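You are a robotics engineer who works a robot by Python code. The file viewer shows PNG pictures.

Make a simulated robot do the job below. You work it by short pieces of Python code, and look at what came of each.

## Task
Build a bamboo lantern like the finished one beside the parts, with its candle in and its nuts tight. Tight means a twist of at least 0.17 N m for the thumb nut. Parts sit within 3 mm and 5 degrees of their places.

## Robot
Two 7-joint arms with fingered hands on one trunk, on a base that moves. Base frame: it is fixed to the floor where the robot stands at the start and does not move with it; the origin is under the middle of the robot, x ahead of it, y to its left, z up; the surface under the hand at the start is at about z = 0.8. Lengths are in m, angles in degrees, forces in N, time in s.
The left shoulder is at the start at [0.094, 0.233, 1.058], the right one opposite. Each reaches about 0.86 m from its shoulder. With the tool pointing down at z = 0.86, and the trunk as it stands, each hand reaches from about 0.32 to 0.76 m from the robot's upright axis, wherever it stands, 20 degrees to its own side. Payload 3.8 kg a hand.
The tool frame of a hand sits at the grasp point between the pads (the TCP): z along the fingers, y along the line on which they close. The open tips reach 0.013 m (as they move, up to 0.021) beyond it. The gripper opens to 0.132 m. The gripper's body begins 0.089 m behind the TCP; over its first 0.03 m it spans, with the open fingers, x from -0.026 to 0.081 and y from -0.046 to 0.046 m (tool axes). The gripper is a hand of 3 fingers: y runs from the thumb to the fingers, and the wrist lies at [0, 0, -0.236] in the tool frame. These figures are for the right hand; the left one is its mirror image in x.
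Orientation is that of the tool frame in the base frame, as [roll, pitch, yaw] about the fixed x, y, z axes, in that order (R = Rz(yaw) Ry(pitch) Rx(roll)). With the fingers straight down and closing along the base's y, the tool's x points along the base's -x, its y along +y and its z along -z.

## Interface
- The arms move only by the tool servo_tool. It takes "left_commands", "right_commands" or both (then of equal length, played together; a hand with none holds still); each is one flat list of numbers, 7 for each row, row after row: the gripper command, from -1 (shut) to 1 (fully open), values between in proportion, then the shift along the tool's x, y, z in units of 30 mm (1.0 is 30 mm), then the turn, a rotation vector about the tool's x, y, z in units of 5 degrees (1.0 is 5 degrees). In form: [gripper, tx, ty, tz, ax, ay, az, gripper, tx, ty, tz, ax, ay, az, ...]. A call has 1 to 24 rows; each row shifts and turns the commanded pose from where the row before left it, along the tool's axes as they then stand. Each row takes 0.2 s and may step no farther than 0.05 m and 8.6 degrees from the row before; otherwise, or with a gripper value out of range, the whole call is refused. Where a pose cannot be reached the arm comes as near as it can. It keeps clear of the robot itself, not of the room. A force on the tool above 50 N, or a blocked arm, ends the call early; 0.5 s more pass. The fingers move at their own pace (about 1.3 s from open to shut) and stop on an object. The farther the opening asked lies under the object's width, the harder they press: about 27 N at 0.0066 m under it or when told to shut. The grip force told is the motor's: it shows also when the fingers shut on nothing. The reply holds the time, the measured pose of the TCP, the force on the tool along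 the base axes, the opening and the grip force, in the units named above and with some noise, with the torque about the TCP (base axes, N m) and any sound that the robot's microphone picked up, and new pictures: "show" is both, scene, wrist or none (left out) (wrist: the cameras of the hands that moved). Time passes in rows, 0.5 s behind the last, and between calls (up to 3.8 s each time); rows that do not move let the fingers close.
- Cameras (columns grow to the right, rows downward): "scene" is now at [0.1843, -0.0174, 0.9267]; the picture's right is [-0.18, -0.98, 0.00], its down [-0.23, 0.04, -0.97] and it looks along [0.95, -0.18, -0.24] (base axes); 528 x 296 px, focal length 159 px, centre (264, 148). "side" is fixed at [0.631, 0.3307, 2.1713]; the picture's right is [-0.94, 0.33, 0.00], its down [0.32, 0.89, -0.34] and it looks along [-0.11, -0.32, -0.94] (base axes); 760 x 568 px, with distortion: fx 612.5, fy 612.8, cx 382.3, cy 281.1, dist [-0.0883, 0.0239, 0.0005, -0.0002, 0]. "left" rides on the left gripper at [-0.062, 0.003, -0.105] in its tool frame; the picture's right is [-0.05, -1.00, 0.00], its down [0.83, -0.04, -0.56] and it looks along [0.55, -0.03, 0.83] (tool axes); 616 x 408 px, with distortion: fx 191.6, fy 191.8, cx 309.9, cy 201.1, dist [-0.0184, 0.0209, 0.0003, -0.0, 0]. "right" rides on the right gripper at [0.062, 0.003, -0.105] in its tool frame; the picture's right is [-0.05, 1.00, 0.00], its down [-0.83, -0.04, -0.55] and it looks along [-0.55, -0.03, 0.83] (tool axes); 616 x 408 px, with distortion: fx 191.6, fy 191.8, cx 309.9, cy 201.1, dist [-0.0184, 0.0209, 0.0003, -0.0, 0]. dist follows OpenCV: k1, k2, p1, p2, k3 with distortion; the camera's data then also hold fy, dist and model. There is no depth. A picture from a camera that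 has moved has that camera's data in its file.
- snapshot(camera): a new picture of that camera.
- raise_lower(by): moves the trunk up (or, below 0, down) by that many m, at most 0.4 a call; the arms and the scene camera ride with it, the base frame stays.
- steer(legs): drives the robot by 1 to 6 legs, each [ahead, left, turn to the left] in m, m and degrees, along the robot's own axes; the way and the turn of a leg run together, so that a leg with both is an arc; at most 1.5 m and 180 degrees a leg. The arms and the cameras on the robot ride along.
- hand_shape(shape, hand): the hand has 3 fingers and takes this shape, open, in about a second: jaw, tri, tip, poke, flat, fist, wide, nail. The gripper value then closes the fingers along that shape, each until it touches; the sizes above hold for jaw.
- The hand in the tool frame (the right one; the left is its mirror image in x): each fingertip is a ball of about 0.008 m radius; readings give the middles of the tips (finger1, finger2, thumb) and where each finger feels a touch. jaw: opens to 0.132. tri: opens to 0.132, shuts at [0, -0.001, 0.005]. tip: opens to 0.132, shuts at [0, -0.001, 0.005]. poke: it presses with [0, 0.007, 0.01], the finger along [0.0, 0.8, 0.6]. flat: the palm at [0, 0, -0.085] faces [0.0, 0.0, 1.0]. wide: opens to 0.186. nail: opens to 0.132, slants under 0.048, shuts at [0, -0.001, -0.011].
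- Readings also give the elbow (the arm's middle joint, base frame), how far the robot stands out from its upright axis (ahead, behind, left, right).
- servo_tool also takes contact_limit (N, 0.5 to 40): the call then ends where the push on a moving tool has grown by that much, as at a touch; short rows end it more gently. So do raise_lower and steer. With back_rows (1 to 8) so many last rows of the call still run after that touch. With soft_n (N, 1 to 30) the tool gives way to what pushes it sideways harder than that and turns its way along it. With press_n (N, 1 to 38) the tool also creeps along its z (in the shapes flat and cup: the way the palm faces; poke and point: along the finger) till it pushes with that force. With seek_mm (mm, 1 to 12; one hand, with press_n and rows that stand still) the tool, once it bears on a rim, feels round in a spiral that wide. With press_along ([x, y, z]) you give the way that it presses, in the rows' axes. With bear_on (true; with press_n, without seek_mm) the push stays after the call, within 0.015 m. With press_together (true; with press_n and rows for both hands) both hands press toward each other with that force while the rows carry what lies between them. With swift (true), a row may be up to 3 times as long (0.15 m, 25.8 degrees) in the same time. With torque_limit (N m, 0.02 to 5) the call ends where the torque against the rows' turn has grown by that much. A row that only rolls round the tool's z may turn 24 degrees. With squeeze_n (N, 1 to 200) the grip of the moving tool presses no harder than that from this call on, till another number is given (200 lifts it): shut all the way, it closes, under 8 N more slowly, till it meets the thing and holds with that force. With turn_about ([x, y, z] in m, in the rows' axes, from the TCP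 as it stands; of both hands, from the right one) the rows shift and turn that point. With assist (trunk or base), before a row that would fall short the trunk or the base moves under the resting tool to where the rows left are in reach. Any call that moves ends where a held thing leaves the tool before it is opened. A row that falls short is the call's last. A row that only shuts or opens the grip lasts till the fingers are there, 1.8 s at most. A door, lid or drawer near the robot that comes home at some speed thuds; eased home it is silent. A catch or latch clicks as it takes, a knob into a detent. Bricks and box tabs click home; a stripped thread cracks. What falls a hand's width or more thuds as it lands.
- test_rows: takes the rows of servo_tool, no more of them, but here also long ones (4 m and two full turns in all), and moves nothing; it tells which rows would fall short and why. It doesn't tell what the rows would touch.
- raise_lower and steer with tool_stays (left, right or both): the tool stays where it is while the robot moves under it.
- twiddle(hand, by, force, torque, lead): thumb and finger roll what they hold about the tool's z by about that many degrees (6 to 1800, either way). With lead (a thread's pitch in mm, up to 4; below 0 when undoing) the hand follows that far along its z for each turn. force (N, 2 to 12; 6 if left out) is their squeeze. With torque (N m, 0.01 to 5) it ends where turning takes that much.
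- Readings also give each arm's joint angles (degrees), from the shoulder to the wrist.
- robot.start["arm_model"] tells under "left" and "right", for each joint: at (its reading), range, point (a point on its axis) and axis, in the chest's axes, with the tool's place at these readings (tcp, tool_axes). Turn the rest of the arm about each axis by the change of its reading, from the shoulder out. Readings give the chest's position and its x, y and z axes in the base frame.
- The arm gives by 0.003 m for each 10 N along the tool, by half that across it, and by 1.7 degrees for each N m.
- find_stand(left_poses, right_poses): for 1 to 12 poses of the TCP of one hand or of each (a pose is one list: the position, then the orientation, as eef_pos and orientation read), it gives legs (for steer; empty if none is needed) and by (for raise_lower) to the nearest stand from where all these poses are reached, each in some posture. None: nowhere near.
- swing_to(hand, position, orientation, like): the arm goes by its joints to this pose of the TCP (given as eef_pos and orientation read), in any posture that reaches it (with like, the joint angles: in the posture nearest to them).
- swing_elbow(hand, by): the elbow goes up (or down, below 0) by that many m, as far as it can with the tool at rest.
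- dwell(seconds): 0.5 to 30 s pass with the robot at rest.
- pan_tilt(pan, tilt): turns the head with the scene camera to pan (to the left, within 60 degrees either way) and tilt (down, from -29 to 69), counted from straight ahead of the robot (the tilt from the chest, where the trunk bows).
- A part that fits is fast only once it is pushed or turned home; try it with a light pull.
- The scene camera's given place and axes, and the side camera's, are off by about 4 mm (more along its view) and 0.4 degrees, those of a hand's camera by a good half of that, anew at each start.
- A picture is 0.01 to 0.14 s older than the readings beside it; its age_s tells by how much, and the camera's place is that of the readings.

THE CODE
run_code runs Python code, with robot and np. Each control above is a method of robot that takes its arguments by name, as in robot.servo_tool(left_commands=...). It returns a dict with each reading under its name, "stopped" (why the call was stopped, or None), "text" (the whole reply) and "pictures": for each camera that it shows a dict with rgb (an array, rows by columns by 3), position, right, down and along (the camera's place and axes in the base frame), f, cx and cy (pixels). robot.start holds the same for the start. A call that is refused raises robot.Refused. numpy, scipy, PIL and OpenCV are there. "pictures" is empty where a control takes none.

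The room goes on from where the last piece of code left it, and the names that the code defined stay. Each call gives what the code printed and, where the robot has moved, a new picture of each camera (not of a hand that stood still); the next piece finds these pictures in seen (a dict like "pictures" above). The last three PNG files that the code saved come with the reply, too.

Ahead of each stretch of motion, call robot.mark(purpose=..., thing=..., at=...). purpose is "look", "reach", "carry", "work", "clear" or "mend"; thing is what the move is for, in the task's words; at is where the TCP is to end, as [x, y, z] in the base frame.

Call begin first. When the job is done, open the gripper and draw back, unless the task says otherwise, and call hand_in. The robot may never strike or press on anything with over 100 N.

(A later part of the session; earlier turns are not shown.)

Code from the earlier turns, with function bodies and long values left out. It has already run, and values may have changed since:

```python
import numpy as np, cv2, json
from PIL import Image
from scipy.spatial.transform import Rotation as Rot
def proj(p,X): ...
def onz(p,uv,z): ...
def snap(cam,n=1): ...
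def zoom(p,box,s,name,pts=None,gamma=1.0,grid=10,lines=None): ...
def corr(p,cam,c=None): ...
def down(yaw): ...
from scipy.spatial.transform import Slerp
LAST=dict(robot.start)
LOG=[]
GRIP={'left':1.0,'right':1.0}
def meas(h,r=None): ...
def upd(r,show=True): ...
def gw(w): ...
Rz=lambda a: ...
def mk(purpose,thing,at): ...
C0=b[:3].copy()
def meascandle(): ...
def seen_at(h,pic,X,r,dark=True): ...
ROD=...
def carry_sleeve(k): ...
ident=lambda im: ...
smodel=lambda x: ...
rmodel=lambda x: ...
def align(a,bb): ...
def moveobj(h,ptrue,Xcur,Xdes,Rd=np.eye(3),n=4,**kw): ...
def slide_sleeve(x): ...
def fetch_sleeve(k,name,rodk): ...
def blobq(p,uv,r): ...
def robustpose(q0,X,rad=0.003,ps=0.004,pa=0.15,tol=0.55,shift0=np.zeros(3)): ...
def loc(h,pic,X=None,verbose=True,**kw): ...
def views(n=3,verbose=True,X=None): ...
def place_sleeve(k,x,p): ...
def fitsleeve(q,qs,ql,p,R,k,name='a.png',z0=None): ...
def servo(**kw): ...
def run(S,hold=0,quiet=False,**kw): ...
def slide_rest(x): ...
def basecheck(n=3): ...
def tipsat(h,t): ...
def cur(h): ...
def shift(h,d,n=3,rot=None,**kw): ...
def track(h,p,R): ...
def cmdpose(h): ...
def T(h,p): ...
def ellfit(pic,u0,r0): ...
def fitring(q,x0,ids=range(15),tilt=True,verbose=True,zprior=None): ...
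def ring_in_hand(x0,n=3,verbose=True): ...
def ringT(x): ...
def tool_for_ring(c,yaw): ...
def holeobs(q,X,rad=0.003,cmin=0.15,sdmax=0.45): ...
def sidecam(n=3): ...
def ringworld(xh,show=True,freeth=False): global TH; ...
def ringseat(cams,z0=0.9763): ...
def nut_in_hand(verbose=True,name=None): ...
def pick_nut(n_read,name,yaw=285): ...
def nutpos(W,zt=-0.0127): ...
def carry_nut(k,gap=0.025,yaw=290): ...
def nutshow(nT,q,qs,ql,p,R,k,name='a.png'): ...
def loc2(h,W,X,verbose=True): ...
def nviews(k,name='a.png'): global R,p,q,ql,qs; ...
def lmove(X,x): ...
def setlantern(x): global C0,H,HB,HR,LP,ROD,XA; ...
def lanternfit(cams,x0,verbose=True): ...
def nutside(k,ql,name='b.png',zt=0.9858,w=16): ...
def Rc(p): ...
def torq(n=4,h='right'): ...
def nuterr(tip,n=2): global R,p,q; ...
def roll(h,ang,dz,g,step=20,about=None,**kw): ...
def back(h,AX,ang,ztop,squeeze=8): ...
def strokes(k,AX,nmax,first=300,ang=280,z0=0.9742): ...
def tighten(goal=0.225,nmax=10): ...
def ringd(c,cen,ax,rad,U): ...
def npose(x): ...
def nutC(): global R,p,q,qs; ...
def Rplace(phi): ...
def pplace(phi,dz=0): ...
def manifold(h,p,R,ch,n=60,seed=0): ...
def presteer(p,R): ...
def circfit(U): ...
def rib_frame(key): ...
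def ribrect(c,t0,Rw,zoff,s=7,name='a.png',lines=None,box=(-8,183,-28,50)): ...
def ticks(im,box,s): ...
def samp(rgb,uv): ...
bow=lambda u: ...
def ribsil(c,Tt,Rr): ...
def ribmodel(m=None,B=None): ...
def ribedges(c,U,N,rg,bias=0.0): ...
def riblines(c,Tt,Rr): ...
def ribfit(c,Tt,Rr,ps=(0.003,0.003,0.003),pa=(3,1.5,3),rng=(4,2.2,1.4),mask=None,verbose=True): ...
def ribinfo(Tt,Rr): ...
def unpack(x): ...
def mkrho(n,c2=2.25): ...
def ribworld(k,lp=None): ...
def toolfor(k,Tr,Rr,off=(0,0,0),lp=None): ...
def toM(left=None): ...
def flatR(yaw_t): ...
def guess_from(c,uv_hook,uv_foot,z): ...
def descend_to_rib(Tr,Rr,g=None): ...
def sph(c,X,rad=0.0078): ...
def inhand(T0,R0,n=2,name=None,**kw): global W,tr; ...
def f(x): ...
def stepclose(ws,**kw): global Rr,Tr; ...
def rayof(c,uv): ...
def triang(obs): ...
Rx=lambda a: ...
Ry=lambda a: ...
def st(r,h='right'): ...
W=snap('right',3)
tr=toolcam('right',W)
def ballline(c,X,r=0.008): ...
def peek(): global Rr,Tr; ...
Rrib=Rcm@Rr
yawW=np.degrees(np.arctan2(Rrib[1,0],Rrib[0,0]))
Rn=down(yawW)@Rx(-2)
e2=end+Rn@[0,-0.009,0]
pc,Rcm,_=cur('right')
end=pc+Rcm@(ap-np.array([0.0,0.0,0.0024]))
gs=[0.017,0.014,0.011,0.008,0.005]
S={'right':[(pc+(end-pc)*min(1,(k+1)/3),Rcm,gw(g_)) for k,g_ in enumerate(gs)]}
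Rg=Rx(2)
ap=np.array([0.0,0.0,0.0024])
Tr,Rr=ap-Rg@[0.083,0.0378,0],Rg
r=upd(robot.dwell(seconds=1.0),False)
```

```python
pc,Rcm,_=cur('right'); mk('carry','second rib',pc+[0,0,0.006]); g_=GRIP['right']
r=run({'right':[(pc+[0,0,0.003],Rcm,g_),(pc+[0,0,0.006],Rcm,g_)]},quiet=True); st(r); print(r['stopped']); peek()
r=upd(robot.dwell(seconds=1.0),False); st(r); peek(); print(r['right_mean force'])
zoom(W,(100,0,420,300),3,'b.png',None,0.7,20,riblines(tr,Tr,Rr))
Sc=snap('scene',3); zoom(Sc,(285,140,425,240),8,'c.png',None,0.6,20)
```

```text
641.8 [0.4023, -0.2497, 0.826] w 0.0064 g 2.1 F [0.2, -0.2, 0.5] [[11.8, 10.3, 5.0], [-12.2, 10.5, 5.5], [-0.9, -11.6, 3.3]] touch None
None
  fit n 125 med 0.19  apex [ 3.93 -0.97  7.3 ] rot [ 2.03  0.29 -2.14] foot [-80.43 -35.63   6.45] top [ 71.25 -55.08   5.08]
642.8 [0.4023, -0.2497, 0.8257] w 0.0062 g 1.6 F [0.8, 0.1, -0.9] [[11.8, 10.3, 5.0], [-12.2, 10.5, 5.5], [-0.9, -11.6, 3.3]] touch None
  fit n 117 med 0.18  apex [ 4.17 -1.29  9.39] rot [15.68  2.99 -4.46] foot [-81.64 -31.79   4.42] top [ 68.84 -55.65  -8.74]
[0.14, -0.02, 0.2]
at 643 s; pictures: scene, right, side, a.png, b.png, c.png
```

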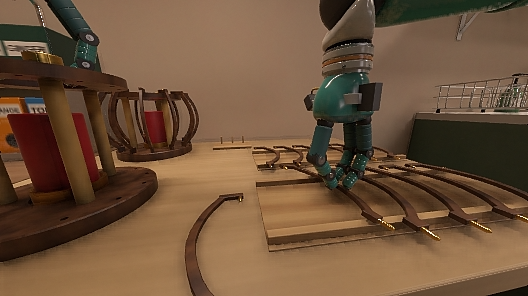

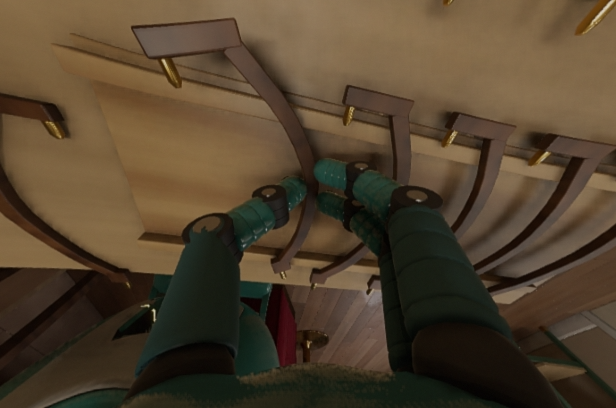

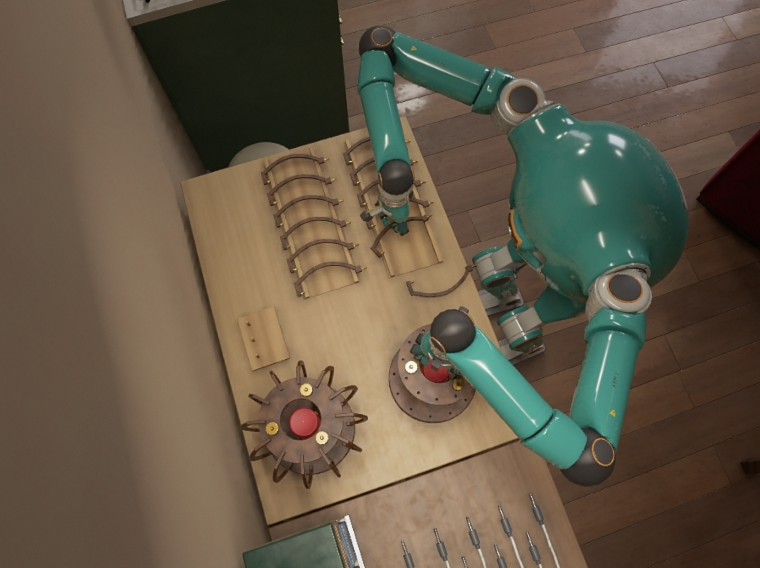

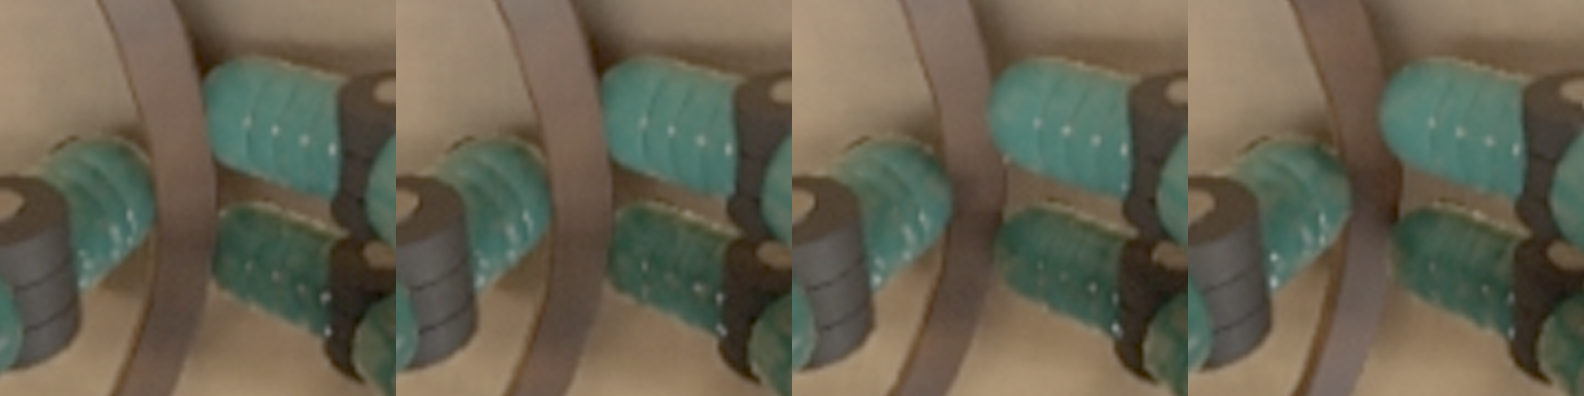

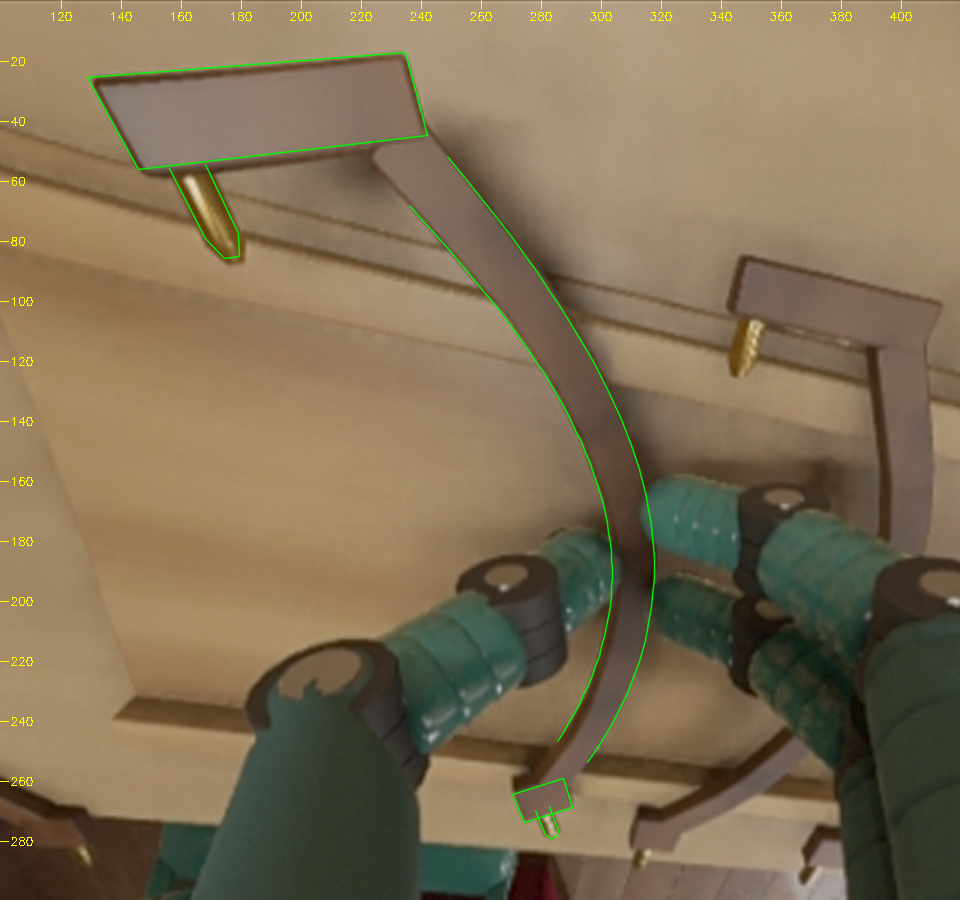

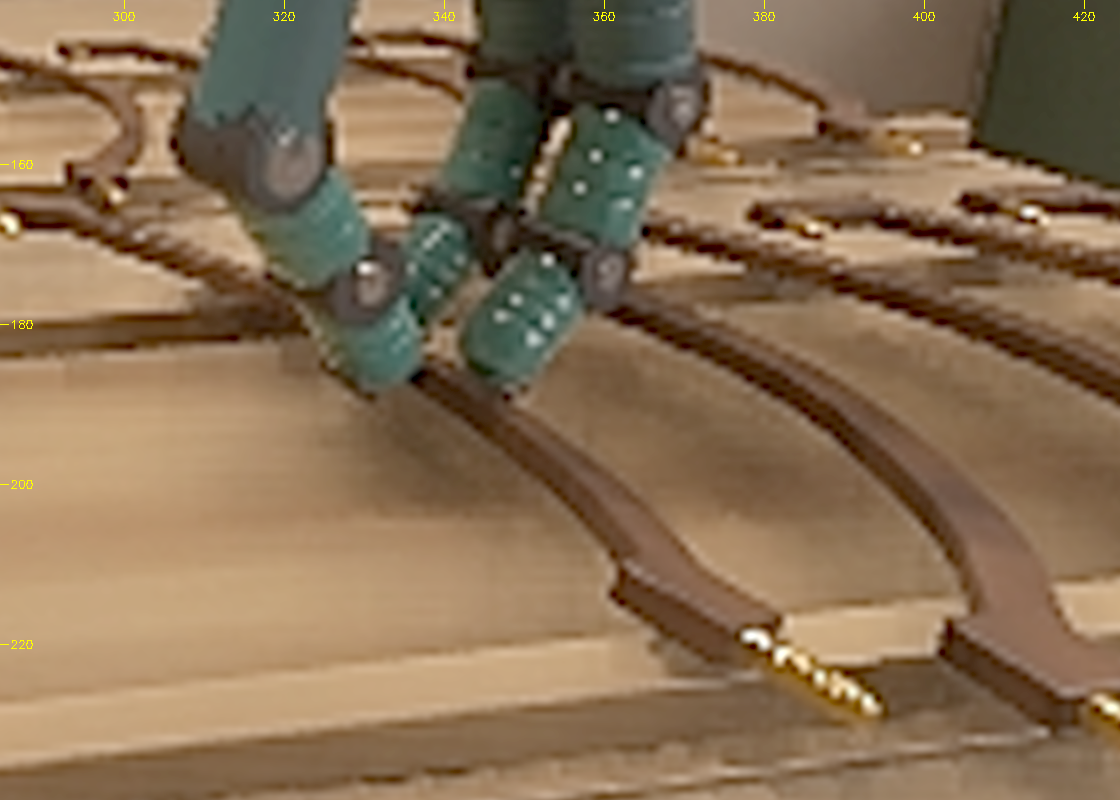

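```python
Sc=snap('scene',3); cs=corr(Sc,'scene'); print(ROD,C0)
L=[]
def cyl(c,ax,r,z0,z1):
    d=ax[:2]-c['position'][:2]; D=np.linalg.norm(d); a=np.arcsin(r/D); out=[]
    for s in (1,-1):
        t=(Rz(np.degrees(s*a))@np.r_[d/D,0])[:2]*np.sqrt(D*D-r*r)+c['position'][:2]; out.append(proj(c,np.array([np.r_[t,z] for z in np.linspace(z0,z1,6)])))
    return out
for k,v in ROD.items(): L+=cyl(cs,np.array(v),0.008,0.87,0.9)
L+=cyl(cs,C0,0.028,0.9,0.92)
zoom(Sc,(0,60,160,230),6,'a.png',None,0.6,10,L)
for k in LAST:
    if 'touch' in k or 'sound' in k: print(k,LAST[k])
print(robot.start.keys()); print(robot.start['text'][:3000])
```

```text
{'A': array([0.4981, 0.1213, 0.9893]), 'B': array([0.4242, 0.184 , 0.9893]), 'C': array([0.4068, 0.0886, 0.9893])} [0.443  0.1313 0.8235]
right_touch [[0.0111, 0.0027, 0.0104], None, [0.0025, -0.0021, 0.0078]]
left_touch [[-0.0142, -0.0085, 0.005], None, None]
dict_keys(['stopped', 'text', 'clock', 'left_eef_pos', 'left_orientation', 'left_ft_force', 'left_torque', 'left_gripper_width', 'left_finger_force', 'left_shape', 'left_fingertips', 'left_joint angles', 'left_elbow', 'right_eef_pos', 'right_orientation', 'right_ft_force', 'right_torque', 'right_gripper_width', 'right_finger_force', 'right_shape', 'right_fingertips', 'right_joint angles', 'right_elbow', 'trunk travel left (down, up)', 'robot x, y, heading', 'stands out', 'chest position', 'chest axes', 'head pan, tilt', 'pictures', 'arm_model'])
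clock: 0.0
left_eef_pos: [0.4382, 0.0169, 1.01]
left_orientation: [179.9, 0.0, -180.0]
left_ft_force: [0.8, -0.2, -0.1]
left_torque: [0.0, -0.01, 0.0]
left_gripper_width: 0.132
left_finger_force: 0.0
left_shape: jaw
left_fingertips: [[-0.0123, 0.0735, 0.005], [0.0118, 0.0738, 0.0046], [0.0001, -0.0753, 0.0038]]
left_joint angles: [126.2, 43.2, -56.1, 98.6, -74.0, 110.2, -1.7]
left_elbow: [0.4046, 0.2909, 1.1354]
right_eef_pos: [0.323, -0.2976, 1.1303]
right_orientation: [179.9, 0.1, 179.9]
right_ft_force: [0.8, 0.2, 0.5]
right_torque: [0.01, -0.01, -0.03]
right_gripper_width: 0.132
right_finger_force: 0.1
right_shape: jaw
right_fingertips: [[0.0118, 0.0732, 0.005], [-0.0117, 0.0741, 0.0046], [-0.0006, -0.0752, 0.0042]]
right_joint angles: [37.6, 130.1, 32.7, 107.2, -38.7, 108.8, 136.1]
right_elbow: [0.119, -0.4789, 1.248]
trunk travel left (down, up): [-0.35, 0.132]
robot x, y, heading: [-0.0016, -0.0007, -0.1]
stands out: [0.526, 0.28, 0.356, 0.561]
chest position: [0.0453, 0.0002, 1.0482]
chest axes: [[0.874, 0.0, -0.4859], [0.0, 1.0, 0.0], [0.4859, 0.0, 0.874]]
head pan, tilt: [-10.6, 13.7]
at 643 s; pictures: a.png
```

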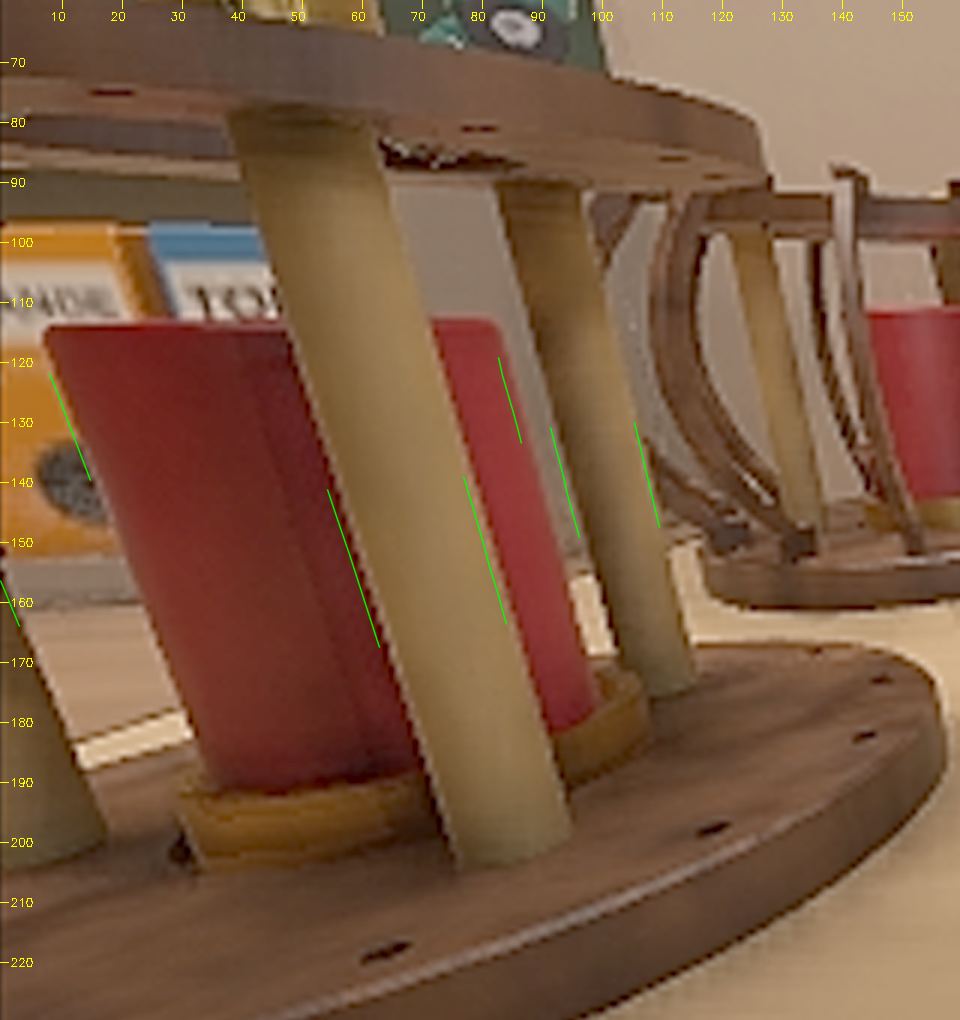

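```python
pc,Rcm,_=cur('right'); mk('reach','second rib',pc-[0,0,0.0055])
r=run({'right':[(pc,Rcm,gw(0.011)),(pc,Rcm,gw(0.016)),(pc,Rcm,gw(0.016))]},quiet=True); st(r)
Rg=Rz(-2)@Rx(2); ap=np.array([0.004,-0.001,0.0073]); Tr,Rr=ap-Rg@[0.083,0.0378,0],Rg
ims=[]; peek()
assert ribfit.info[0]>115
Rrib=Rcm@Rr; yawW=np.degrees(np.arctan2(Rrib[1,0],Rrib[0,0])); Rn=down(yawW-2)@Rx(-2); ap=Tr+Rr@[0.083,0.0378,0]
end=pc+Rcm@ap-Rn@np.array([0.003,-0.0005,0.0022]); print(yawW,pc,end)
gs=[0.016,0.015,0.012,0.009,0.006,0.003]
S={'right':[(pc+(end-pc)*min(1,(k+1)/2),Rn,gw(g_)) for k,g_ in enumerate(gs)]}
r=run(S,quiet=True,squeeze_n=3.5); st(r)
Rg=Rz(-2)@Rx(2); ap=np.array([0.003,0.0,0.0024]); Tr,Rr=ap-Rg@[0.083,0.0378,0],Rg
peek()
r=upd(robot.dwell(seconds=0.7),False); st(r); peek(); print(r['right_mean force'])
zoom(W,(100,0,420,300),3,'b.png',None,0.7,20,riblines(tr,Tr,Rr)); zoom(W,(270,145,360,235),11,'c.png',None,0.55,10)
```

```text
644.0 [0.4024, -0.2497, 0.8256] w 0.017 g 0.0 F [-0.7, -0.1, -0.6] [[12.5, 15.9, 4.6], [-12.2, 16.2, 4.8], [-0.3, -16.8, 4.3]] touch None
  fit n 141 med 0.28  apex [ 4.42 -1.43  6.9 ] rot [ 1.64  0.29 -5.04] foot [-81.58 -31.78   6.34] top [ 68.91 -58.89   5.  ]
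18.18322318532652 [ 0.403  -0.2493  0.8248] [ 0.4043 -0.2484  0.8201]
646.6 [0.4039, -0.2482, 0.8206] w 0.0049 g 3.3 F [-0.4, 0.0, -0.4] [[11.8, 9.9, 4.8], [-11.5, 9.9, 4.6], [0.2, -10.2, 3.7]] touch None
  fit n 75 med 0.27  apex [ 1.81 -2.96 12.25] rot [25.56 -4.79 -4.07] foot [-82.6  -29.75  -9.54] top [ 68.11 -55.41  -5.6 ]
647.3 [0.4038, -0.2481, 0.8209] w 0.0035 g 3.3 F [-0.4, -0.1, 0.1] [[11.5, 8.0, 3.6], [-12.1, 7.7, 4.3], [-0.1, -7.6, 3.1]] touch None
  fit n 62 med 0.21  apex [-0.1  -0.74 15.24] rot [37.93 -1.04 -3.73] foot [-84.98 -24.99  -7.67] top [ 66.23 -45.92 -16.75]
[-0.57, -0.16, 1.76]
at 647 s; pictures: scene, right, side, a.png, b.png, c.png
```

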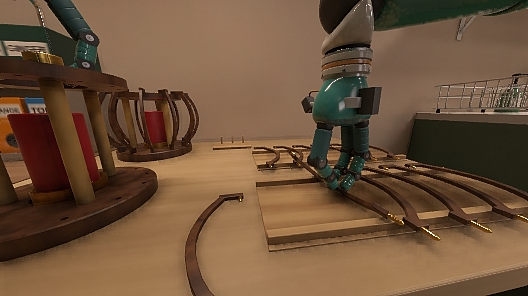

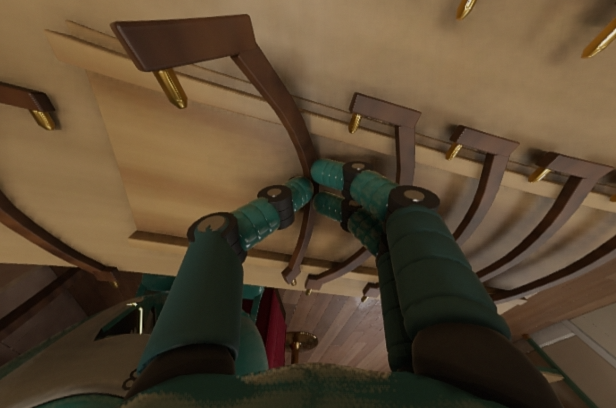

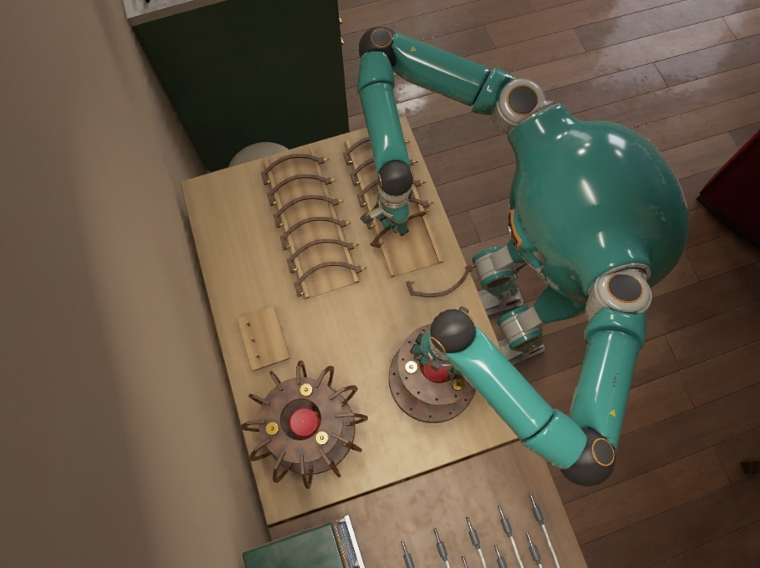

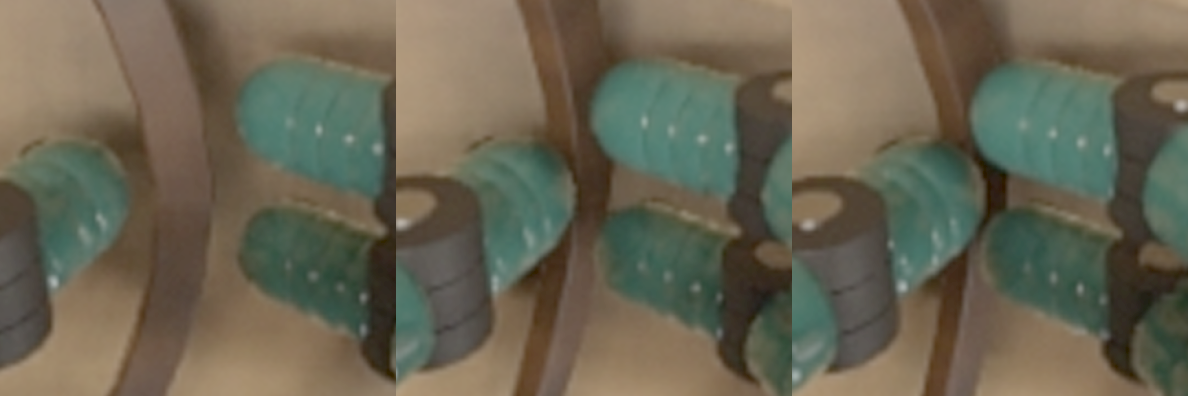

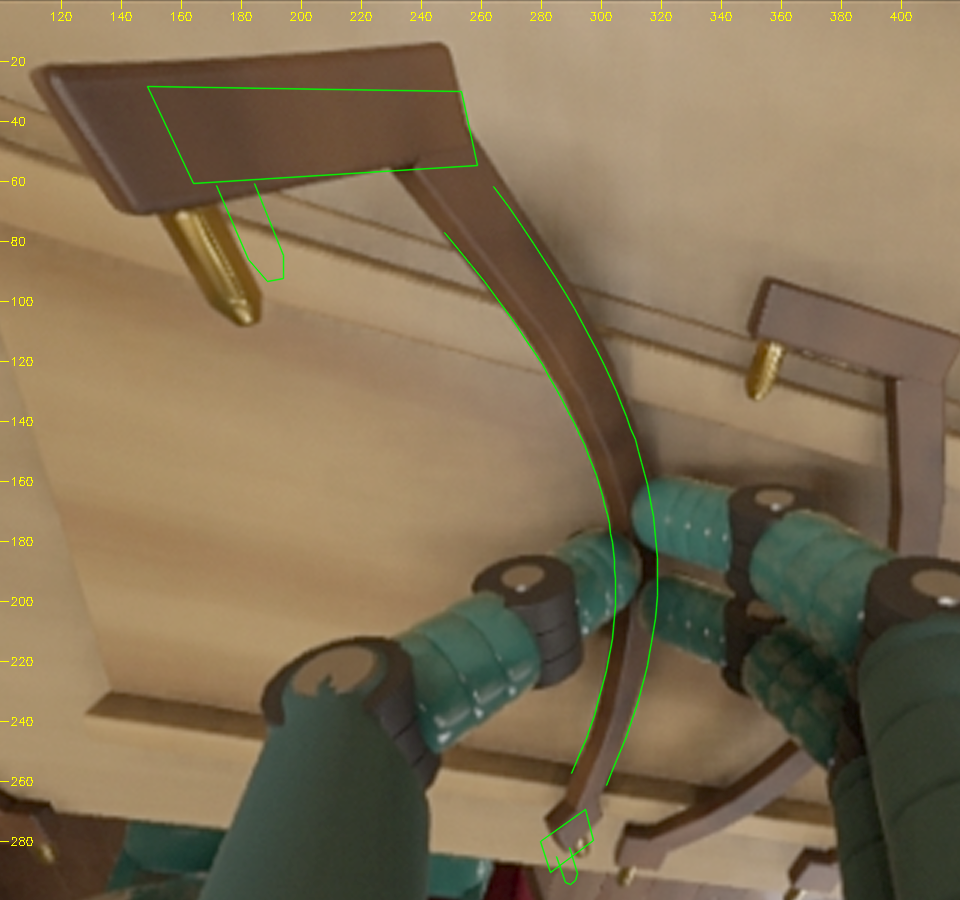

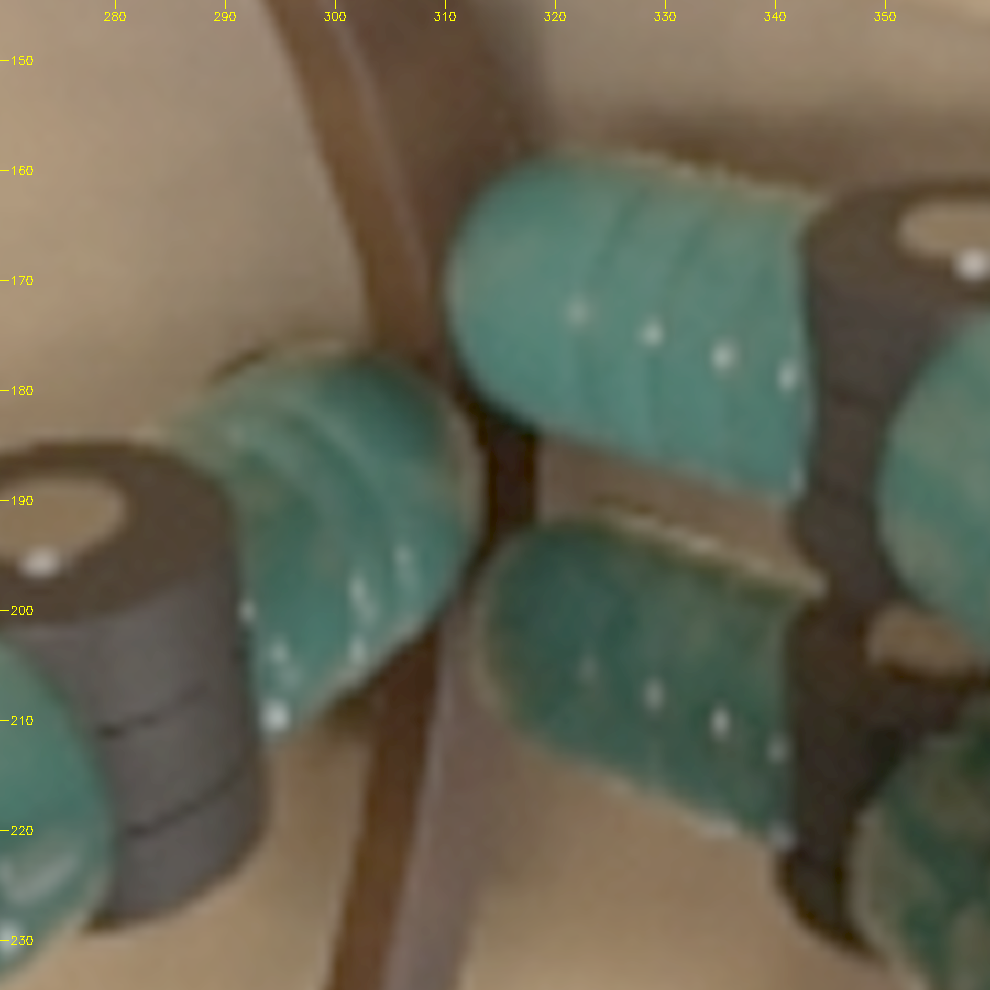

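```python
ps=[robot.snapshot(camera='right') for i in range(6)]
print([p['pictures']['right'].get('age_s') for p in ps], ps[0].keys(), ps[0]['text'])
A=np.array([p['pictures']['right']['rgb'].astype(float) for p in ps]); sd=A.std(0).mean(2); print(sd.mean(),sd.max())
Image.fromarray(cv2.resize(np.clip(sd*25,0,255).astype(np.uint8),None,fx=1.5,fy=1.5)).save('a.png')
for r in LOG[-14:]:
    print(r['clock'],r['right_ft_force'],r.get('right_mean force'),r['right_torque'],[l for l in r['text'].split('\n') if 'sound' in l or 'hear' in l])
```

```text
[0.053, 0.053, 0.053, 0.053, 0.053, 0.053] dict_keys(['stopped', 'text', 'taken', 'pictures']) taken
1.927887452095796 5.522271076108281
630.4 [-0.8, 1.5, 3.3] [-0.16, 0.16, 0.75] [0.04, 0.01, 0.04] []
631.4 [-1.3, 1.1, 5.3] [-0.54, 0.38, 2.14] [0.07, -0.03, 0.04] []
632.1 [-0.3, -0.5, 3.8] None [0.03, -0.02, 0.01] []
633.7 [-0.9, 0.3, 5.6] [-0.16, -0.31, 2.88] [0.0, -0.02, 0.0] []
635.2 [-0.4, -0.5, 0.4] None [0.02, -0.01, 0.0] []
637.3 [-0.4, -0.5, 0.0] None [0.0, 0.01, 0.0] []
639.1 [-0.1, 0.0, 1.5] [-0.36, 0.06, -0.03] [0.01, -0.06, 0.01] []
640.1 [-0.7, 0.2, 0.8] [-0.17, 0.18, 0.49] [0.02, 0.03, -0.01] []
641.1 [-0.2, 0.0, 0.1] [0.0, 0.01, 0.54] [0.04, 0.0, 0.01] []
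641.8 [0.2, -0.2, 0.5] None [0.02, 0.03, 0.0] []
642.8 [0.8, 0.1, -0.9] [0.14, -0.02, 0.2] [-0.02, 0.03, -0.02] []
644.0 [-0.7, -0.1, -0.6] [0.0, 0.05, 0.08] [-0.02, 0.0, -0.02] []
646.6 [-0.4, 0.0, -0.4] [-0.12, 0.07, 0.46] [0.0, 0.03, -0.01] []
647.3 [-0.4, -0.1, 0.1] [-0.57, -0.16, 1.76] [0.02, -0.02, -0.01] []
at 647 s; pictures: a.png
```

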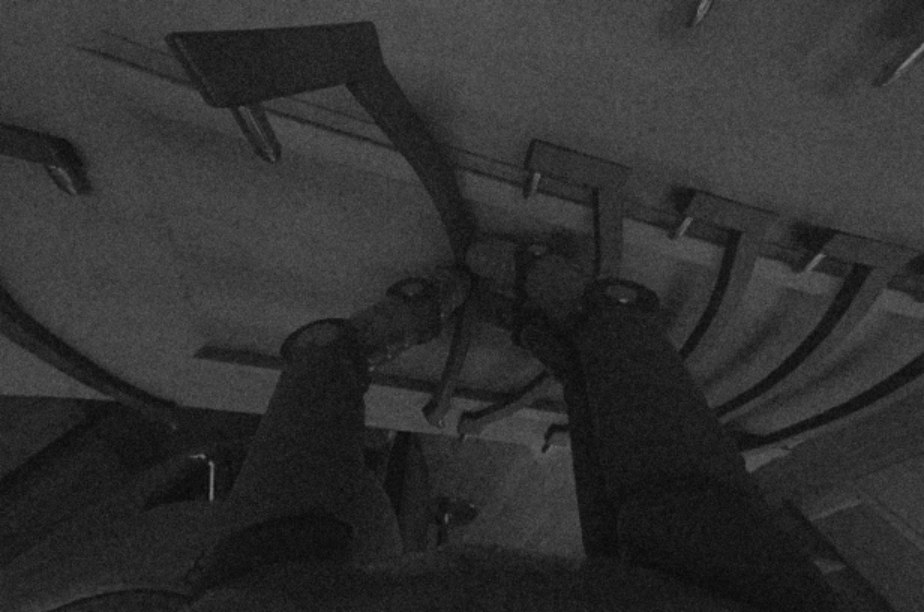

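```python
pc,Rcm,_=cur('right'); mk('mend','second rib',pc+[0,0,0.03]); g_=GRIP['right']
S={'right':[(pc+[0,0,0.003],Rcm,g_),(pc+[0,0,0.006],Rcm,g_),(pc+[0,0,0.009],Rcm,g_),(pc+[0,0,0.013],Rcm,gw(0.012)),(pc+[0,0,0.020],Rcm,gw(0.020)),(pc+[0,0,0.028],Rcm,gw(0.04))]}
r=run(S,quiet=True,squeeze_n=20); st(r)
r=upd(robot.hand_shape(shape='nail',hand='right'),False); GRIP['right']=1.0; st(r)
W=snap('right',2); zoom(W,(100,0,500,320),2.6,'b.png',None,0.7,20)
```

```text
649.0 [0.4038, -0.2497, 0.8488] w 0.0384 g 0.1 F [0.3, 0.1, 0.0] [[12.4, 28.0, 5.4], [-11.8, 27.9, 5.5], [-0.6, -29.7, 3.7]] touch None
649.9 [0.4037, -0.2493, 0.8485] w 0.1309 g 0.0 F [0.2, 0.2, -0.4] [[12.3, 72.1, 5.9], [-11.8, 72.0, 6.2], [-0.2, -74.6, 4.4]] touch None
at 650 s; pictures: scene, right, side, b.png
```

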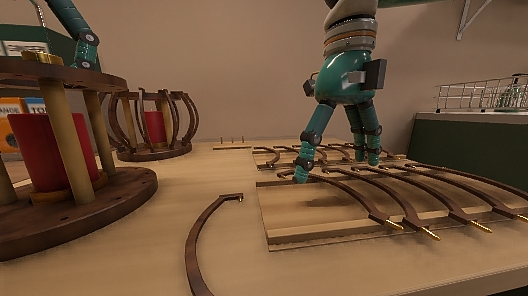

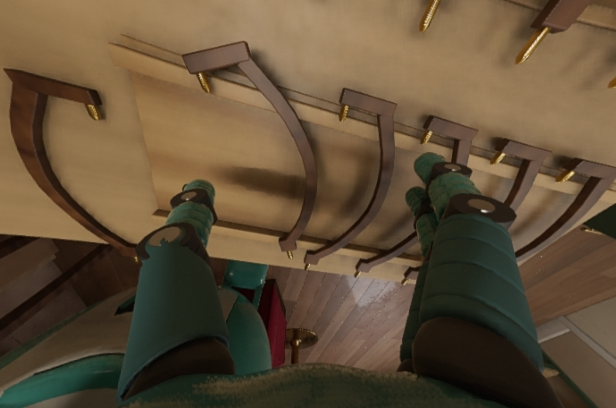

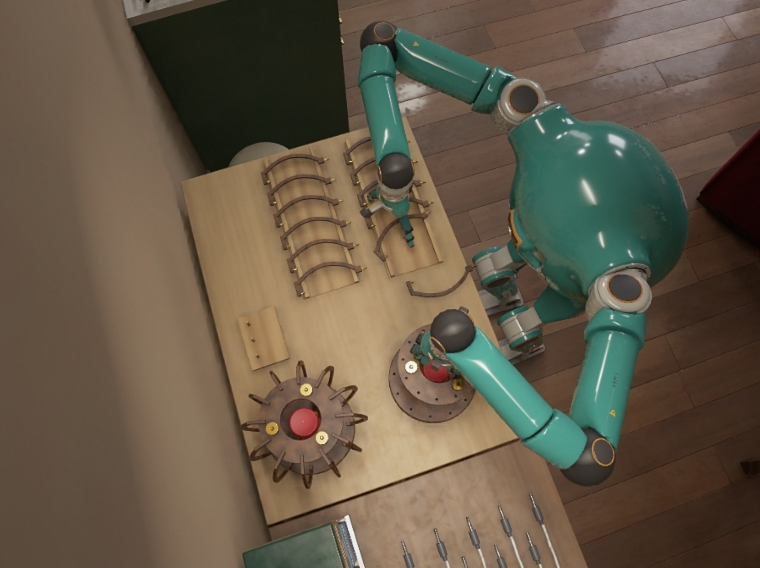

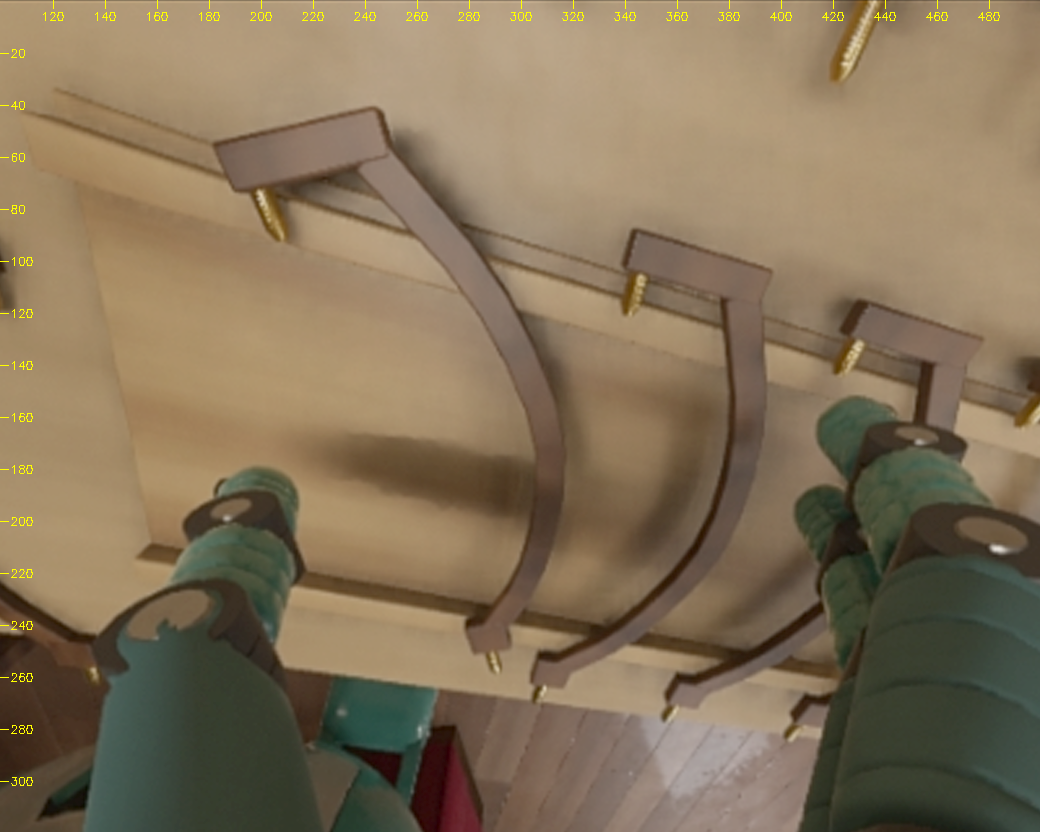

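```python
Rg=Rz(-8)@Rx(2); ap=np.array([0.003,-0.001,0.030])
Tr,Rr=inhand(ap-Rg@[0.083,0.0378,0],Rg,2,None,pa=(4,2,5),rng=(14,10,6,4,2.2,1.4),ps=(0.006,0.006,0.003)); assert ribfit.info[0]>115
pc,Rcm,_=cur('right'); Rrib=Rcm@Rr; yawW=np.degrees(np.arctan2(Rrib[1,0],Rrib[0,0])); Rn=down(yawW-4); ap=Tr+Rr@[0.083,0.0378,0]
end=pc+Rcm@ap-Rn@np.array([0.003,0.002,0.010]); print(yawW,pc,end); mk('reach','second rib',end-[0,0,0.024])
S={'right':[(pc+(end-pc)*t,Slerp([0,1],Rot.from_matrix([Rcm,Rn]))(min(1,t*2+0.2)).as_matrix(),gw(0.022)) for t in (0,0.05,0.1,0.2,0.4,0.6,0.8,1)]}
r=run(S,quiet=True); st(r)
Rg=Rz(-4); ap=np.array([0.003,0.002,0.010]); Tr,Rr=inhand(ap-Rg@[0.083,0.0378,0],Rg,2,None,rng=(8,6,4,2.2,1.4))
zoom(W,(100,0,500,320),2.6,'b.png',None,0.7,20,riblines(tr,Tr,Rr))
Sc=snap('scene',3); zoom(Sc,(285,130,425,230),8,'c.png',None,0.6,20)
```

```text
fit n 141 med 0.21  apex [ 2.7  -1.63 30.82] rot [ 1.36  0.41 -7.38] foot [-84.47 -28.46  30.66] top [ 64.79 -61.68  29.03]
23.567168595651935 [ 0.4043 -0.2484  0.8481] [ 0.4032 -0.2462  0.8272]
652.0 [0.4029, -0.2483, 0.8288] w 0.0263 g 0.1 F [-0.6, -0.4, -0.3] [[12.1, 18.2, -11.3], [-11.9, 19.7, -10.8], [0.3, -22.4, -12.1]] touch None
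  fit n 133 med 0.24  apex [ 2.64  1.75 10.19] rot [-0.44 -0.07 -3.76] foot [-82.66 -30.52  10.36] top [ 68.41 -54.28  10.68]
at 652 s; pictures: scene, right, side, b.png, c.png
```

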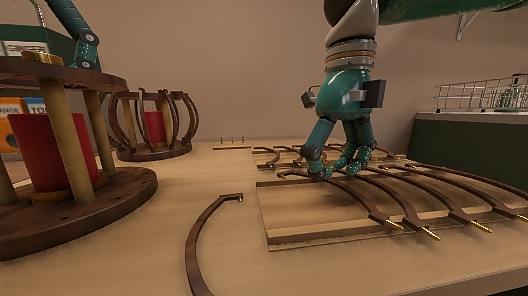

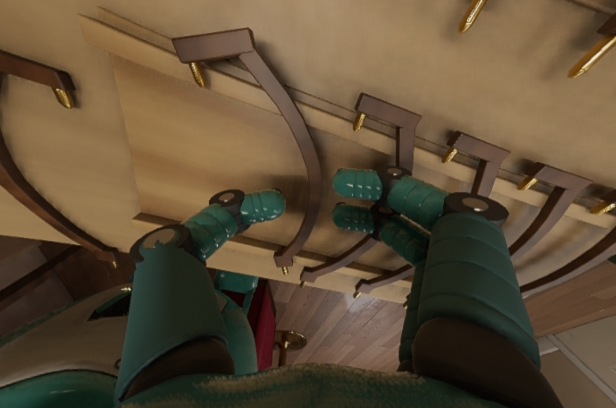

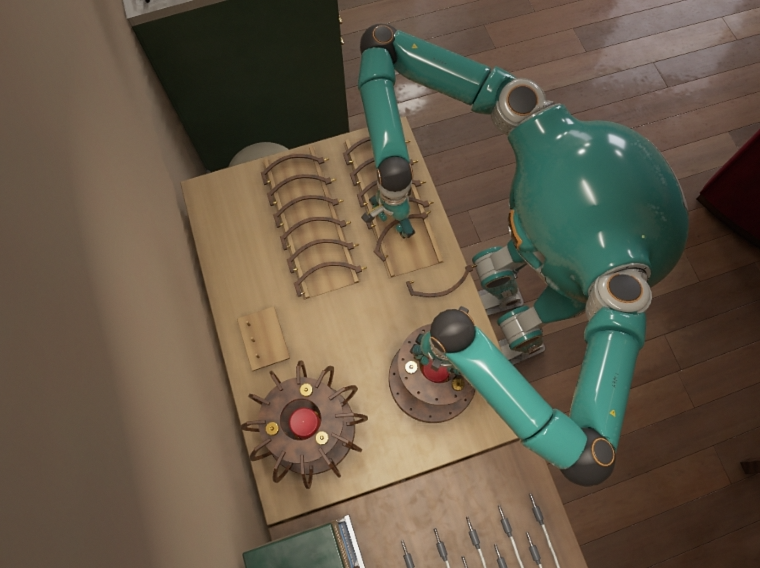

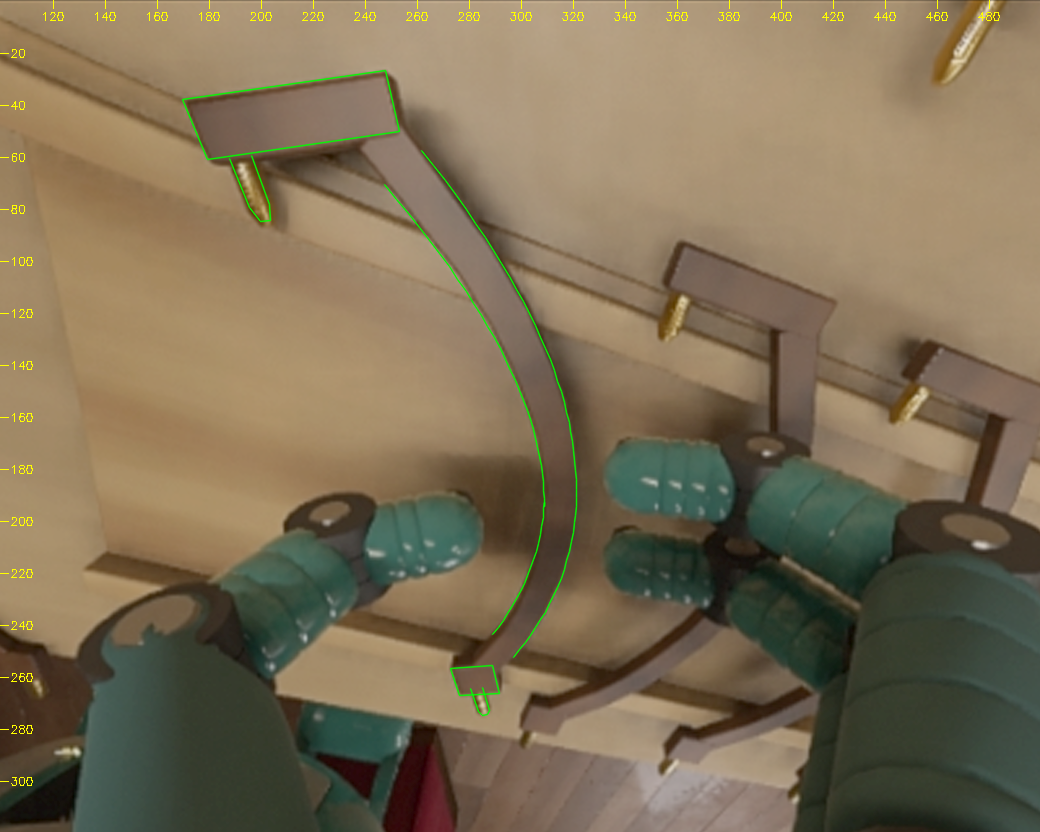

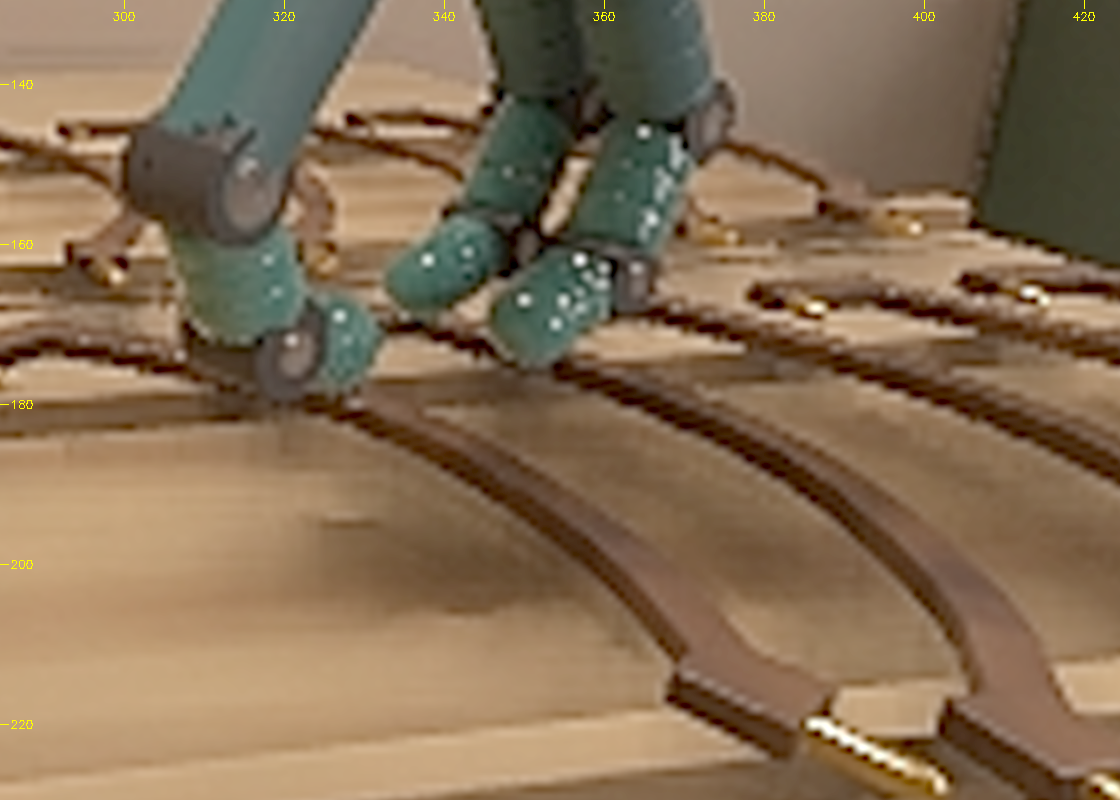

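```python
T2,R2=guess_from(tr,(356,107),(305,276),0.0102) if False else (None,None)
for uv in [(372,240),(360,250),(345,260),(398,160),(397,140)]:
    print(uv,(onz(tr,uv,0.0073)[0]*1e3).round(1))
# knuckle discs (on the +x side of each finger)
for nm,uv,x in (('f1 DIP',(393.5,171.5),0.0205),('f2 DIP',(385.5,210),-0.0035),('th DIP',(227,197),0.0085),('f1 PIP',(475,203),0.022)):
    a=onz(tr,uv,0.0)[0]; d=a-tr['position']; X=tr['position']+d*(x-tr['position'][0])/d[0]; print(nm,(X*1e3).round(1))
```

```text
(372, 240) [-53.1  45.5   7.3]
(360, 250) [-64.2  37.    7.3]
(345, 260) [-76.2  25.1   7.3]
(398, 160) [13.9 52.8  7.3]
(397, 140) [26.1 49.8  7.3]
f1 DIP [ 20.5  38.3 -21.8]
f2 DIP [ -3.5  39.4 -19.3]
th DIP [  8.5 -44.7 -18.1]
f1 PIP [ 22.   53.9 -51.1]
at 652 s; pictures: none, as the robot has not moved
```

```python
pc,Rcm,_=cur('right'); ap=Tr+Rr@[0.083,0.0378,0]; end=pc+Rcm@(ap-np.array([0.003,0.001,-0.0165])); print(pc,end); g_=GRIP['right']
S={'right':[(np.r_[end[:2],z],Rcm,g_) for z in (pc[2]-0.010,end[2]+0.008,end[2]+0.004,end[2]+0.003,end[2]+0.002,end[2]+0.001,end[2])]}
r=run(S,quiet=True,contact_limit=3); st(r); print(r['stopped'])
Rg=Rz(-4); ap=np.array([0.003,0.001,-0.0145]); Tr,Rr=ap-Rg@[0.083,0.0378,0],Rg
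ims=[]
def peek():
    global Tr,Rr
    Tr,Rr=inhand(Tr,Rr,1,None,pa=(6,2,4),rng=(8,6,4,2.2,1.4),ps=(0.004,0.004,0.003)); ims.append(zoom(W,(265,160,365,250),4,None,None,0.55,0)); Image.fromarray(np.hstack(ims[-4:])).save('a.png')
peek(); zoom(W,(60,0,500,330),2.5,'b.png',None,0.7,20,riblines(tr,Tr,Rr))
```

```text
[ 0.4032 -0.2462  0.8272] [ 0.4031 -0.2471  0.8005]
654.0 [0.4026, -0.2492, 0.8011] w 0.0211 g 0.1 F [0.5, 0.7, -0.3] [[12.1, 18.2, -11.3], [-11.9, 19.7, -10.8], [0.3, -19.8, -12.2]] touch None
None
  fit n 132 med 0.38  apex [  3.17   0.86 -16.06] rot [ 1.18 -0.4  -3.97] foot [-82.24 -31.09 -17.37] top [ 68.74 -55.4  -16.7 ]
at 654 s; pictures: scene, right, side, a.png, b.png
```

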